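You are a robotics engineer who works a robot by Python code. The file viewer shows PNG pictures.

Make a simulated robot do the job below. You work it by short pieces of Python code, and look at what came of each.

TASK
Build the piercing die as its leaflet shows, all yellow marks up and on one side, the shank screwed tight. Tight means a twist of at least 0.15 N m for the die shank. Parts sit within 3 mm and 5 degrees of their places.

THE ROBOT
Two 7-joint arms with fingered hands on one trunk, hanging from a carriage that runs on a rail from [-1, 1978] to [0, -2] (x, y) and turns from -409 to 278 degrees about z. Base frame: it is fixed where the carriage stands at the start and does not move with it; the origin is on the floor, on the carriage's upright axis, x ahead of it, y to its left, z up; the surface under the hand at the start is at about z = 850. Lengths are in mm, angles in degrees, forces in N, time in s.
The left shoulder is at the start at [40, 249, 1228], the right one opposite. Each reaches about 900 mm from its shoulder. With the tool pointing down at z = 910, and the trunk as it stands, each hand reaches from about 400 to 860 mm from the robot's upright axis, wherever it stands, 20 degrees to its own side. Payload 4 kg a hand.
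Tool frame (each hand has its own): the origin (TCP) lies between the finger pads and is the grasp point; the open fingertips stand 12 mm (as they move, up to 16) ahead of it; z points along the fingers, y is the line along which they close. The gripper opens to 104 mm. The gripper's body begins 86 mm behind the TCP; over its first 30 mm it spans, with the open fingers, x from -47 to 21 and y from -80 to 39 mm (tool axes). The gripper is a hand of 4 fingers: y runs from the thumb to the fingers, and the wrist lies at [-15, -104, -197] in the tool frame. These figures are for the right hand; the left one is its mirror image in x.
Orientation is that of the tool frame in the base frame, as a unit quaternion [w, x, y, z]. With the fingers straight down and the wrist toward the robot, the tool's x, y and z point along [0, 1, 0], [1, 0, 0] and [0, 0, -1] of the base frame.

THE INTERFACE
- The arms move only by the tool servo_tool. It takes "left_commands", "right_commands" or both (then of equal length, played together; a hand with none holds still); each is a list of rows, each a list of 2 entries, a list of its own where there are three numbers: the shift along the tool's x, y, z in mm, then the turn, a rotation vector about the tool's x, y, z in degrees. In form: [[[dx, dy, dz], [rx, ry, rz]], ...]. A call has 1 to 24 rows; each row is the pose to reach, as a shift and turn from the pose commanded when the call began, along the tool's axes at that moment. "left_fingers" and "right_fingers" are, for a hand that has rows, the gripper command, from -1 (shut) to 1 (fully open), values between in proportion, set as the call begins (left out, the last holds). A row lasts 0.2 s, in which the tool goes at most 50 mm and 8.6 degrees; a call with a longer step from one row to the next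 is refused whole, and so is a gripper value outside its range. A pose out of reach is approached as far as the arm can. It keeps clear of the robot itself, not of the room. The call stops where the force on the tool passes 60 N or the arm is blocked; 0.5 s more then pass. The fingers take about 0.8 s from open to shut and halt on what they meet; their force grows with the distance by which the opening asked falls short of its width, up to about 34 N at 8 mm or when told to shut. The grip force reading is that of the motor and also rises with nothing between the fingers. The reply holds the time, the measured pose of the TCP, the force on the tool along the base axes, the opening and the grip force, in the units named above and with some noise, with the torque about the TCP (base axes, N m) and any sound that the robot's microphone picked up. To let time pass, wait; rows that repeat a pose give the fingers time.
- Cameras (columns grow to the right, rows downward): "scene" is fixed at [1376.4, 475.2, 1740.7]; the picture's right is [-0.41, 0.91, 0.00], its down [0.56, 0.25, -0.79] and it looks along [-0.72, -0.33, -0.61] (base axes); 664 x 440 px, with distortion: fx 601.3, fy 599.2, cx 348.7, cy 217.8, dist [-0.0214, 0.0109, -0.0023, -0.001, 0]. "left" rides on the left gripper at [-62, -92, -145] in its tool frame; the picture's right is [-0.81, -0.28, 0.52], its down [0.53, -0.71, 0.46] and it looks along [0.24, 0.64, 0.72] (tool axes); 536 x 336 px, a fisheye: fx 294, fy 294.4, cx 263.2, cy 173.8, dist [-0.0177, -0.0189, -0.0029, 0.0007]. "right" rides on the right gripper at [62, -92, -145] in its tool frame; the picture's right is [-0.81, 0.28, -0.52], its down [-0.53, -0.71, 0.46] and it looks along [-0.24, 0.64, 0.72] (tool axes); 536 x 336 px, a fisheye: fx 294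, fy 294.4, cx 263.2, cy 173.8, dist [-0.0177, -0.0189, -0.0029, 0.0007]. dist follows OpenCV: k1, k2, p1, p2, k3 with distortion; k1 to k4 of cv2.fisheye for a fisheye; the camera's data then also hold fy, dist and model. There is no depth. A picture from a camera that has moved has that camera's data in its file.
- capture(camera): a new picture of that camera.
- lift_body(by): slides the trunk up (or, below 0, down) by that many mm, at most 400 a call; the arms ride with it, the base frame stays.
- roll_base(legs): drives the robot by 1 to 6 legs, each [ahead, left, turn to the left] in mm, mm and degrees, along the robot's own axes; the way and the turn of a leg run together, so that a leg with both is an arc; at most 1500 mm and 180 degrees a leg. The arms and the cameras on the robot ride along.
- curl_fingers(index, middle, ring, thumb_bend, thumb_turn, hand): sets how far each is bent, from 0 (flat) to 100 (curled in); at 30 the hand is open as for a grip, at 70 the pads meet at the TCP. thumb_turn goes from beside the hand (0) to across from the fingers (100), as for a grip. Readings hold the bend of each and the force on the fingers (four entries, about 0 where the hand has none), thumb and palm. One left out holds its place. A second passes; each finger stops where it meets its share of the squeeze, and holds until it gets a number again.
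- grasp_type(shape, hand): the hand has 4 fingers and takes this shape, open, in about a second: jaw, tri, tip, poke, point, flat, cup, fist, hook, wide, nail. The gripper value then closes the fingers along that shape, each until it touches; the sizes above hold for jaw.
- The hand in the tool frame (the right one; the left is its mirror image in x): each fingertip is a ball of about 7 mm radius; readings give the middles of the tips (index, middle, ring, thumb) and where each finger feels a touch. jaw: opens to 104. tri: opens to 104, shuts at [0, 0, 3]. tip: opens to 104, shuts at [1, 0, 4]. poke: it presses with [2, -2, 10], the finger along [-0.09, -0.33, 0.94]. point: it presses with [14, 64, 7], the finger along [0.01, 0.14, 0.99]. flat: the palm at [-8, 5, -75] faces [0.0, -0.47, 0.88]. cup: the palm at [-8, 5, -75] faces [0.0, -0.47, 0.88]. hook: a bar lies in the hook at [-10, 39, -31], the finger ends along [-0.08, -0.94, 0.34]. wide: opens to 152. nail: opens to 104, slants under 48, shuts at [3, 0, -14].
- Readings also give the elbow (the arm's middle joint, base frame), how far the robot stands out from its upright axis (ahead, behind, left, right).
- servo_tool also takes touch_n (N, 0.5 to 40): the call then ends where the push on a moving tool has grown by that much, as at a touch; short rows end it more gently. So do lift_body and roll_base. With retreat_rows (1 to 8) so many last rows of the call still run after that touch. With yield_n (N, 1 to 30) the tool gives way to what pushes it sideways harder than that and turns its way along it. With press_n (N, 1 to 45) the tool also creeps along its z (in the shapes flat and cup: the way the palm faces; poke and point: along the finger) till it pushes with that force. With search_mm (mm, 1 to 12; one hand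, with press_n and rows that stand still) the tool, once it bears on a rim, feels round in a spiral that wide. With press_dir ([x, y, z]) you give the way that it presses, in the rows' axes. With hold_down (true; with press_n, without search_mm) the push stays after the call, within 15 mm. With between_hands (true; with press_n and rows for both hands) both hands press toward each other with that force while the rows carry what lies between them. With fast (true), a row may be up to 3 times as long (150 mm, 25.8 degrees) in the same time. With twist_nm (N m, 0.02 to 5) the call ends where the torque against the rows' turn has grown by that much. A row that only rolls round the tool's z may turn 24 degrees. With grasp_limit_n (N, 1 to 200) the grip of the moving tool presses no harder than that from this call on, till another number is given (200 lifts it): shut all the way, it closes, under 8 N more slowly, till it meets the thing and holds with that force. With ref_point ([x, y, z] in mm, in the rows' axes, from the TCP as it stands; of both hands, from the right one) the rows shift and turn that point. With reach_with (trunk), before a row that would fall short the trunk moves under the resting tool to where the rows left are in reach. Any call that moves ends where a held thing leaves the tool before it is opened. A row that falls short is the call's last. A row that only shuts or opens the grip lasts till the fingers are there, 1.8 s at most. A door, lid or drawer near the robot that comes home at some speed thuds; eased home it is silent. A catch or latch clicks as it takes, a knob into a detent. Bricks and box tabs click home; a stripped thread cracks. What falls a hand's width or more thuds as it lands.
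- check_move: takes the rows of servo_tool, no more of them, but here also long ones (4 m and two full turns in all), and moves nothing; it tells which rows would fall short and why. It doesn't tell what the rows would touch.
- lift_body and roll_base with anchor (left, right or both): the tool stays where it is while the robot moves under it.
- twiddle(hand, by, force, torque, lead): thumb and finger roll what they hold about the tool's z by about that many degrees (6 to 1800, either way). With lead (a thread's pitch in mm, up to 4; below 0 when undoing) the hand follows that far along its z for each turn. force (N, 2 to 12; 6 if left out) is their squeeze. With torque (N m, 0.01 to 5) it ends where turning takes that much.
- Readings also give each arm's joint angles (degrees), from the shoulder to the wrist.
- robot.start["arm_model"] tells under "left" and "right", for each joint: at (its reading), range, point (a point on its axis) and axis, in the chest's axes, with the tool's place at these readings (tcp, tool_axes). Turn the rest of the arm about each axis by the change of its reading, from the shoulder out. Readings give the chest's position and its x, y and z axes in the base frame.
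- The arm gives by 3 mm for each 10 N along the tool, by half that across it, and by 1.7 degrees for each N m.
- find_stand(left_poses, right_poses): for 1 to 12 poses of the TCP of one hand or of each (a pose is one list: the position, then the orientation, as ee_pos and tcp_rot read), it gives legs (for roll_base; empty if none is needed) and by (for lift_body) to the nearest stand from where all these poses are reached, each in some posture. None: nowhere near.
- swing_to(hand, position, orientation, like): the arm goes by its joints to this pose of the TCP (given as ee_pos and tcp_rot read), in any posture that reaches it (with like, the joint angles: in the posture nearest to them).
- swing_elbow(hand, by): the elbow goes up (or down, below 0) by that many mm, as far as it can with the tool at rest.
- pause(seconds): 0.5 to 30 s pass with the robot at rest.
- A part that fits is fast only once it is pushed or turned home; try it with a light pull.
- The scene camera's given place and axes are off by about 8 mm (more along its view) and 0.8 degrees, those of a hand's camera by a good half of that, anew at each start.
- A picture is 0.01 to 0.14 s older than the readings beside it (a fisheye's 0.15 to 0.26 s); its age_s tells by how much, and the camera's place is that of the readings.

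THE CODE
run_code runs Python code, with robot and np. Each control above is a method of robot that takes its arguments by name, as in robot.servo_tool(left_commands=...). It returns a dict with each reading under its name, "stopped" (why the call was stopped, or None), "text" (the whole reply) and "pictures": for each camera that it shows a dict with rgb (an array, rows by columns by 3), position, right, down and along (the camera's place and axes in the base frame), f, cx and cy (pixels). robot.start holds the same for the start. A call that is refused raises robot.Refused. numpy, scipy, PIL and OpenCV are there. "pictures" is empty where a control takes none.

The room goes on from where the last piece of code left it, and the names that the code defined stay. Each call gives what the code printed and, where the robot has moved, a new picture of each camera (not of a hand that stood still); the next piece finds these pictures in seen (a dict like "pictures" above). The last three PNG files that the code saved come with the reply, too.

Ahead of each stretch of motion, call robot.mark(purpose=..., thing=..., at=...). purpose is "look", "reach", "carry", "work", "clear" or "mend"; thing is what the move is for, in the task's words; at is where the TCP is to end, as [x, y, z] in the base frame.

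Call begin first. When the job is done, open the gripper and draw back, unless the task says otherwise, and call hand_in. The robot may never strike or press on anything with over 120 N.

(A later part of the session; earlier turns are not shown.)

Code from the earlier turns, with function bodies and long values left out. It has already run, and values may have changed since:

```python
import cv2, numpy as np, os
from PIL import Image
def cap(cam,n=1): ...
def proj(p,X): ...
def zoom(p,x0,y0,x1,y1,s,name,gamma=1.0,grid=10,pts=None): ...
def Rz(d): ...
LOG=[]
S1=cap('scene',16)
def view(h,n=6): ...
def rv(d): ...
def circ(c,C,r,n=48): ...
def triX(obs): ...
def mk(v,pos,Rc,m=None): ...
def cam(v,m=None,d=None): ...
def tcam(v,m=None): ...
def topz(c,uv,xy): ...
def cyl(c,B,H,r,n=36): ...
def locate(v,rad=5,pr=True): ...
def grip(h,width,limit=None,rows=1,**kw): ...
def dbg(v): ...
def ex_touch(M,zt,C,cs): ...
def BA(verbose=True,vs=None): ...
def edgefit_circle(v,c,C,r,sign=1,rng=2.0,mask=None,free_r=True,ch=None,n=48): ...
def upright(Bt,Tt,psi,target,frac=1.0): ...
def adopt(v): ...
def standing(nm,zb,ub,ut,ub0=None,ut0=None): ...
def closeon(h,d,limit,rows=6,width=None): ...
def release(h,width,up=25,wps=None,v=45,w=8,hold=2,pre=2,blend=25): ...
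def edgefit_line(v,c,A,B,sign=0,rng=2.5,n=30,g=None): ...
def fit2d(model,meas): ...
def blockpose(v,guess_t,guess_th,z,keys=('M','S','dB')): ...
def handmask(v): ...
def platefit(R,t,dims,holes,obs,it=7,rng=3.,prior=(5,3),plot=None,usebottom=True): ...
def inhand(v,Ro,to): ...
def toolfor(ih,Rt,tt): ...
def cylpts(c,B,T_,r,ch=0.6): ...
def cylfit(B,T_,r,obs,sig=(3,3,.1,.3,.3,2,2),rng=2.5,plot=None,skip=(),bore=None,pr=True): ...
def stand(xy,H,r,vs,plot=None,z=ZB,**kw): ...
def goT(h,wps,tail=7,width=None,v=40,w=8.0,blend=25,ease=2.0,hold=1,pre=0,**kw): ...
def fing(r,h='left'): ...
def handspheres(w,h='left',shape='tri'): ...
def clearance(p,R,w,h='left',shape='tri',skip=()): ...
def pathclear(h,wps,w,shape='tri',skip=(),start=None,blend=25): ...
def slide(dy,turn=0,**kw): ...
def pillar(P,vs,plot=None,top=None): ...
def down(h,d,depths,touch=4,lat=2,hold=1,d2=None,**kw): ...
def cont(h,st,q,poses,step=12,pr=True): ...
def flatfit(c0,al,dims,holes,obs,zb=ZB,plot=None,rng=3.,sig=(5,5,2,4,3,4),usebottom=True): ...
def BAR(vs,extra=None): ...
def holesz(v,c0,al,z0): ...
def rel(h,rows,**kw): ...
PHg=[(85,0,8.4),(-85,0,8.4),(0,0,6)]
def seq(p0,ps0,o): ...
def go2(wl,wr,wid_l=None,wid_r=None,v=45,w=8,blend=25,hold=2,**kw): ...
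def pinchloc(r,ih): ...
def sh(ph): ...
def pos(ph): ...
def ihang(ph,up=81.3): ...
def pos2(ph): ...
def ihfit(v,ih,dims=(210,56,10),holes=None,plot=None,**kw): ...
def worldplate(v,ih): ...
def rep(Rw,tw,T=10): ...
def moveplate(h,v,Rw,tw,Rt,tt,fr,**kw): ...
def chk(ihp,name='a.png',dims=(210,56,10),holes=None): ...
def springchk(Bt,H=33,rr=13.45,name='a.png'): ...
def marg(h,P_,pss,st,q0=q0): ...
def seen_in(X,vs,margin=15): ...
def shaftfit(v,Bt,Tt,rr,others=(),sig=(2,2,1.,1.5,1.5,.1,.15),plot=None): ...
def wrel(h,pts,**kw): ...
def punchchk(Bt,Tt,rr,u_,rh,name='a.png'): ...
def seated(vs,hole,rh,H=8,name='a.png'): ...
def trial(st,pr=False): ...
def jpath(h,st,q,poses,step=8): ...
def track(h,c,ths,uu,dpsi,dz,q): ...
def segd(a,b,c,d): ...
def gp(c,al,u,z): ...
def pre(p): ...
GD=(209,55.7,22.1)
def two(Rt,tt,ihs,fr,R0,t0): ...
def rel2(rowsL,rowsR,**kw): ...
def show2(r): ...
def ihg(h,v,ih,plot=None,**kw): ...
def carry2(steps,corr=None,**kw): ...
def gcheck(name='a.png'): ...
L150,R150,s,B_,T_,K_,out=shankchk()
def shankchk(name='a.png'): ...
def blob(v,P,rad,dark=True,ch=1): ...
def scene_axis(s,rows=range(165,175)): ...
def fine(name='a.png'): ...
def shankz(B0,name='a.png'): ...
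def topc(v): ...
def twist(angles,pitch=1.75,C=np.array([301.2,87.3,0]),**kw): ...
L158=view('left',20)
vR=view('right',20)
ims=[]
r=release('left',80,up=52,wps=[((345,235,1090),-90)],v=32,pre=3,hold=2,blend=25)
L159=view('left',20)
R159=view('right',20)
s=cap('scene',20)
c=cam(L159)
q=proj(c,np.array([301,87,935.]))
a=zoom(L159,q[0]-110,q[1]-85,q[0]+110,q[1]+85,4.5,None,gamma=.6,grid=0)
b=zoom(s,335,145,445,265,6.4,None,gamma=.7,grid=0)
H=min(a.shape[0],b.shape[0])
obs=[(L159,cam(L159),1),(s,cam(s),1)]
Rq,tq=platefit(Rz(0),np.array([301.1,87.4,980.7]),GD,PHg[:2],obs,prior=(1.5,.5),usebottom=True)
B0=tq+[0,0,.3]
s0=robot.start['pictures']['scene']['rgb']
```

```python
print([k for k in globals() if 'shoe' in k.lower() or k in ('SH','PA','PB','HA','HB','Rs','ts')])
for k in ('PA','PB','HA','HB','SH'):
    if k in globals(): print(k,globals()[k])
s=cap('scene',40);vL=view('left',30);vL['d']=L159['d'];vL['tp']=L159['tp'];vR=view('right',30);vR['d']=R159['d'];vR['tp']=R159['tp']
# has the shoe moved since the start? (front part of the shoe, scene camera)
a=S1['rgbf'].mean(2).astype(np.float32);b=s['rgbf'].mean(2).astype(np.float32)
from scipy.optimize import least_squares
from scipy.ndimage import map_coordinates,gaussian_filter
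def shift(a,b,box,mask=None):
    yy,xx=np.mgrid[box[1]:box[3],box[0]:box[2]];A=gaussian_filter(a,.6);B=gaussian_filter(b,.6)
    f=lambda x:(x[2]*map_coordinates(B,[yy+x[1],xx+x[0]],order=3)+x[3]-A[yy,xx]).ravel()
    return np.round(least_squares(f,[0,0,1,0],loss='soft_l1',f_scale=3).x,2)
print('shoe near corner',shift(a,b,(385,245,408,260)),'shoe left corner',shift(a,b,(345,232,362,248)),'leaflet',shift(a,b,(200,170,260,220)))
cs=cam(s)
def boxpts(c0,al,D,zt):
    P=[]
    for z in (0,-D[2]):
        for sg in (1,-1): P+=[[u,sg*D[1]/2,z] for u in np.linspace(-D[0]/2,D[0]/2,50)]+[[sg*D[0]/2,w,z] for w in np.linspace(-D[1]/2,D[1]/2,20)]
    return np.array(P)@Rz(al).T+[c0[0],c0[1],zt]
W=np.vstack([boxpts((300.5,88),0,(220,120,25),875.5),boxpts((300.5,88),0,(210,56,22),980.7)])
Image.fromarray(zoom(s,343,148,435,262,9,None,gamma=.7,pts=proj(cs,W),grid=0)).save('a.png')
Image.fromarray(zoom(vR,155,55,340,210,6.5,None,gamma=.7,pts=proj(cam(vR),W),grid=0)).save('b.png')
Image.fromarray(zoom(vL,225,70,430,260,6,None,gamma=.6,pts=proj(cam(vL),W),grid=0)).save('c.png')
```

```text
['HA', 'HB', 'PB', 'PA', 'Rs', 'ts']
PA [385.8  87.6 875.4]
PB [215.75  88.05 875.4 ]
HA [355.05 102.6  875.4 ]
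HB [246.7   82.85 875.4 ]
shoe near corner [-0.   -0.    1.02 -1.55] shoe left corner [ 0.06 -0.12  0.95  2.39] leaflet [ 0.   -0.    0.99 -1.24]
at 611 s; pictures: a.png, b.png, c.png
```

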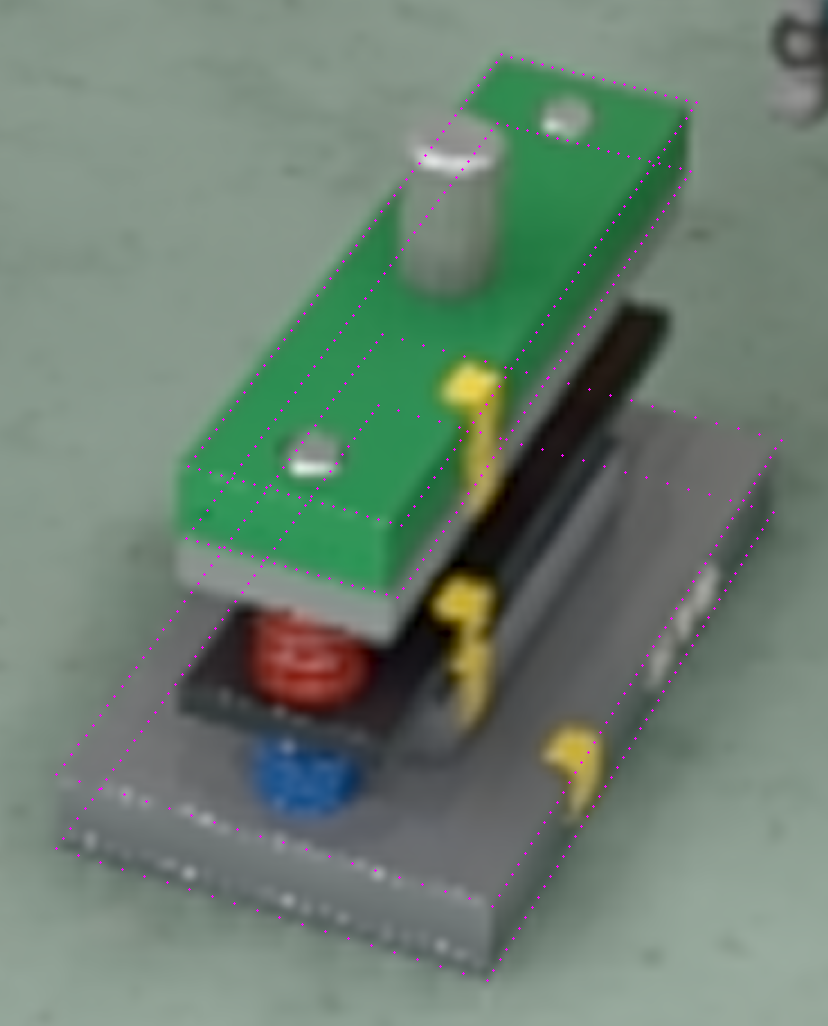

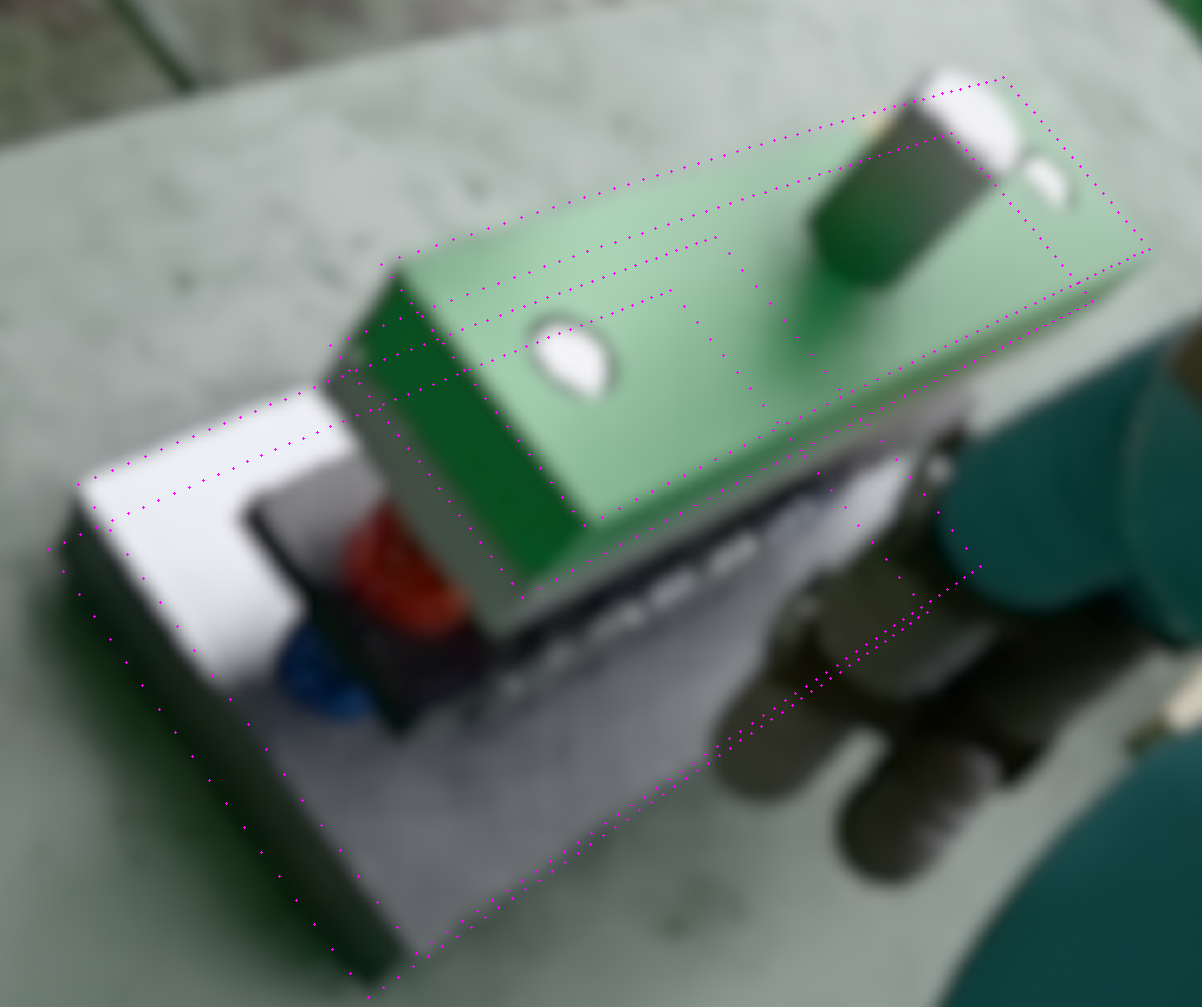

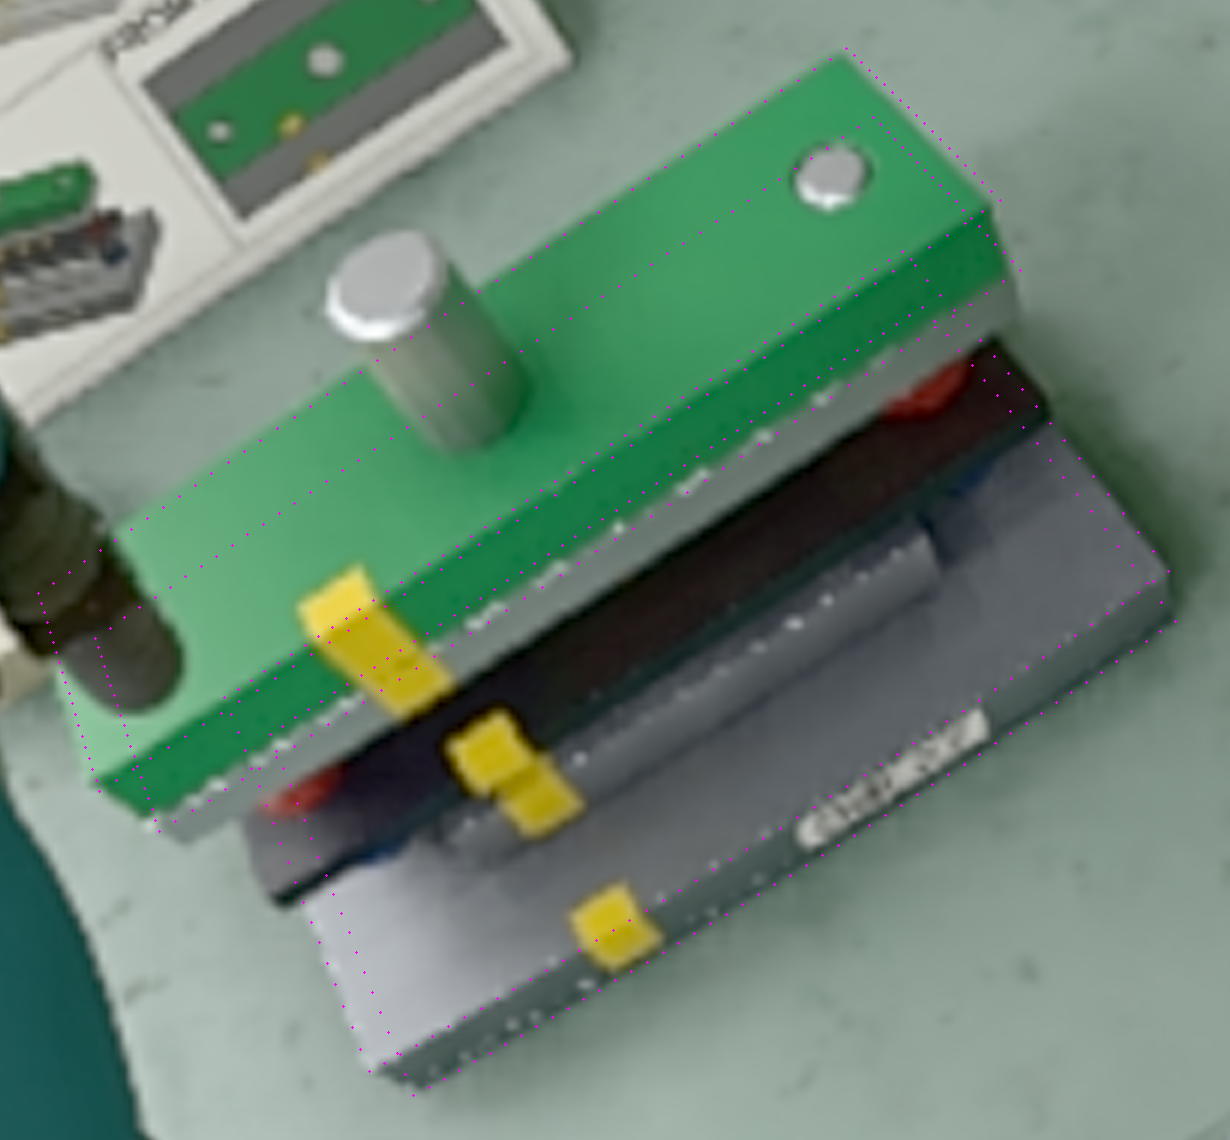

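Request:
hand_in()

```text
Handed in.
```

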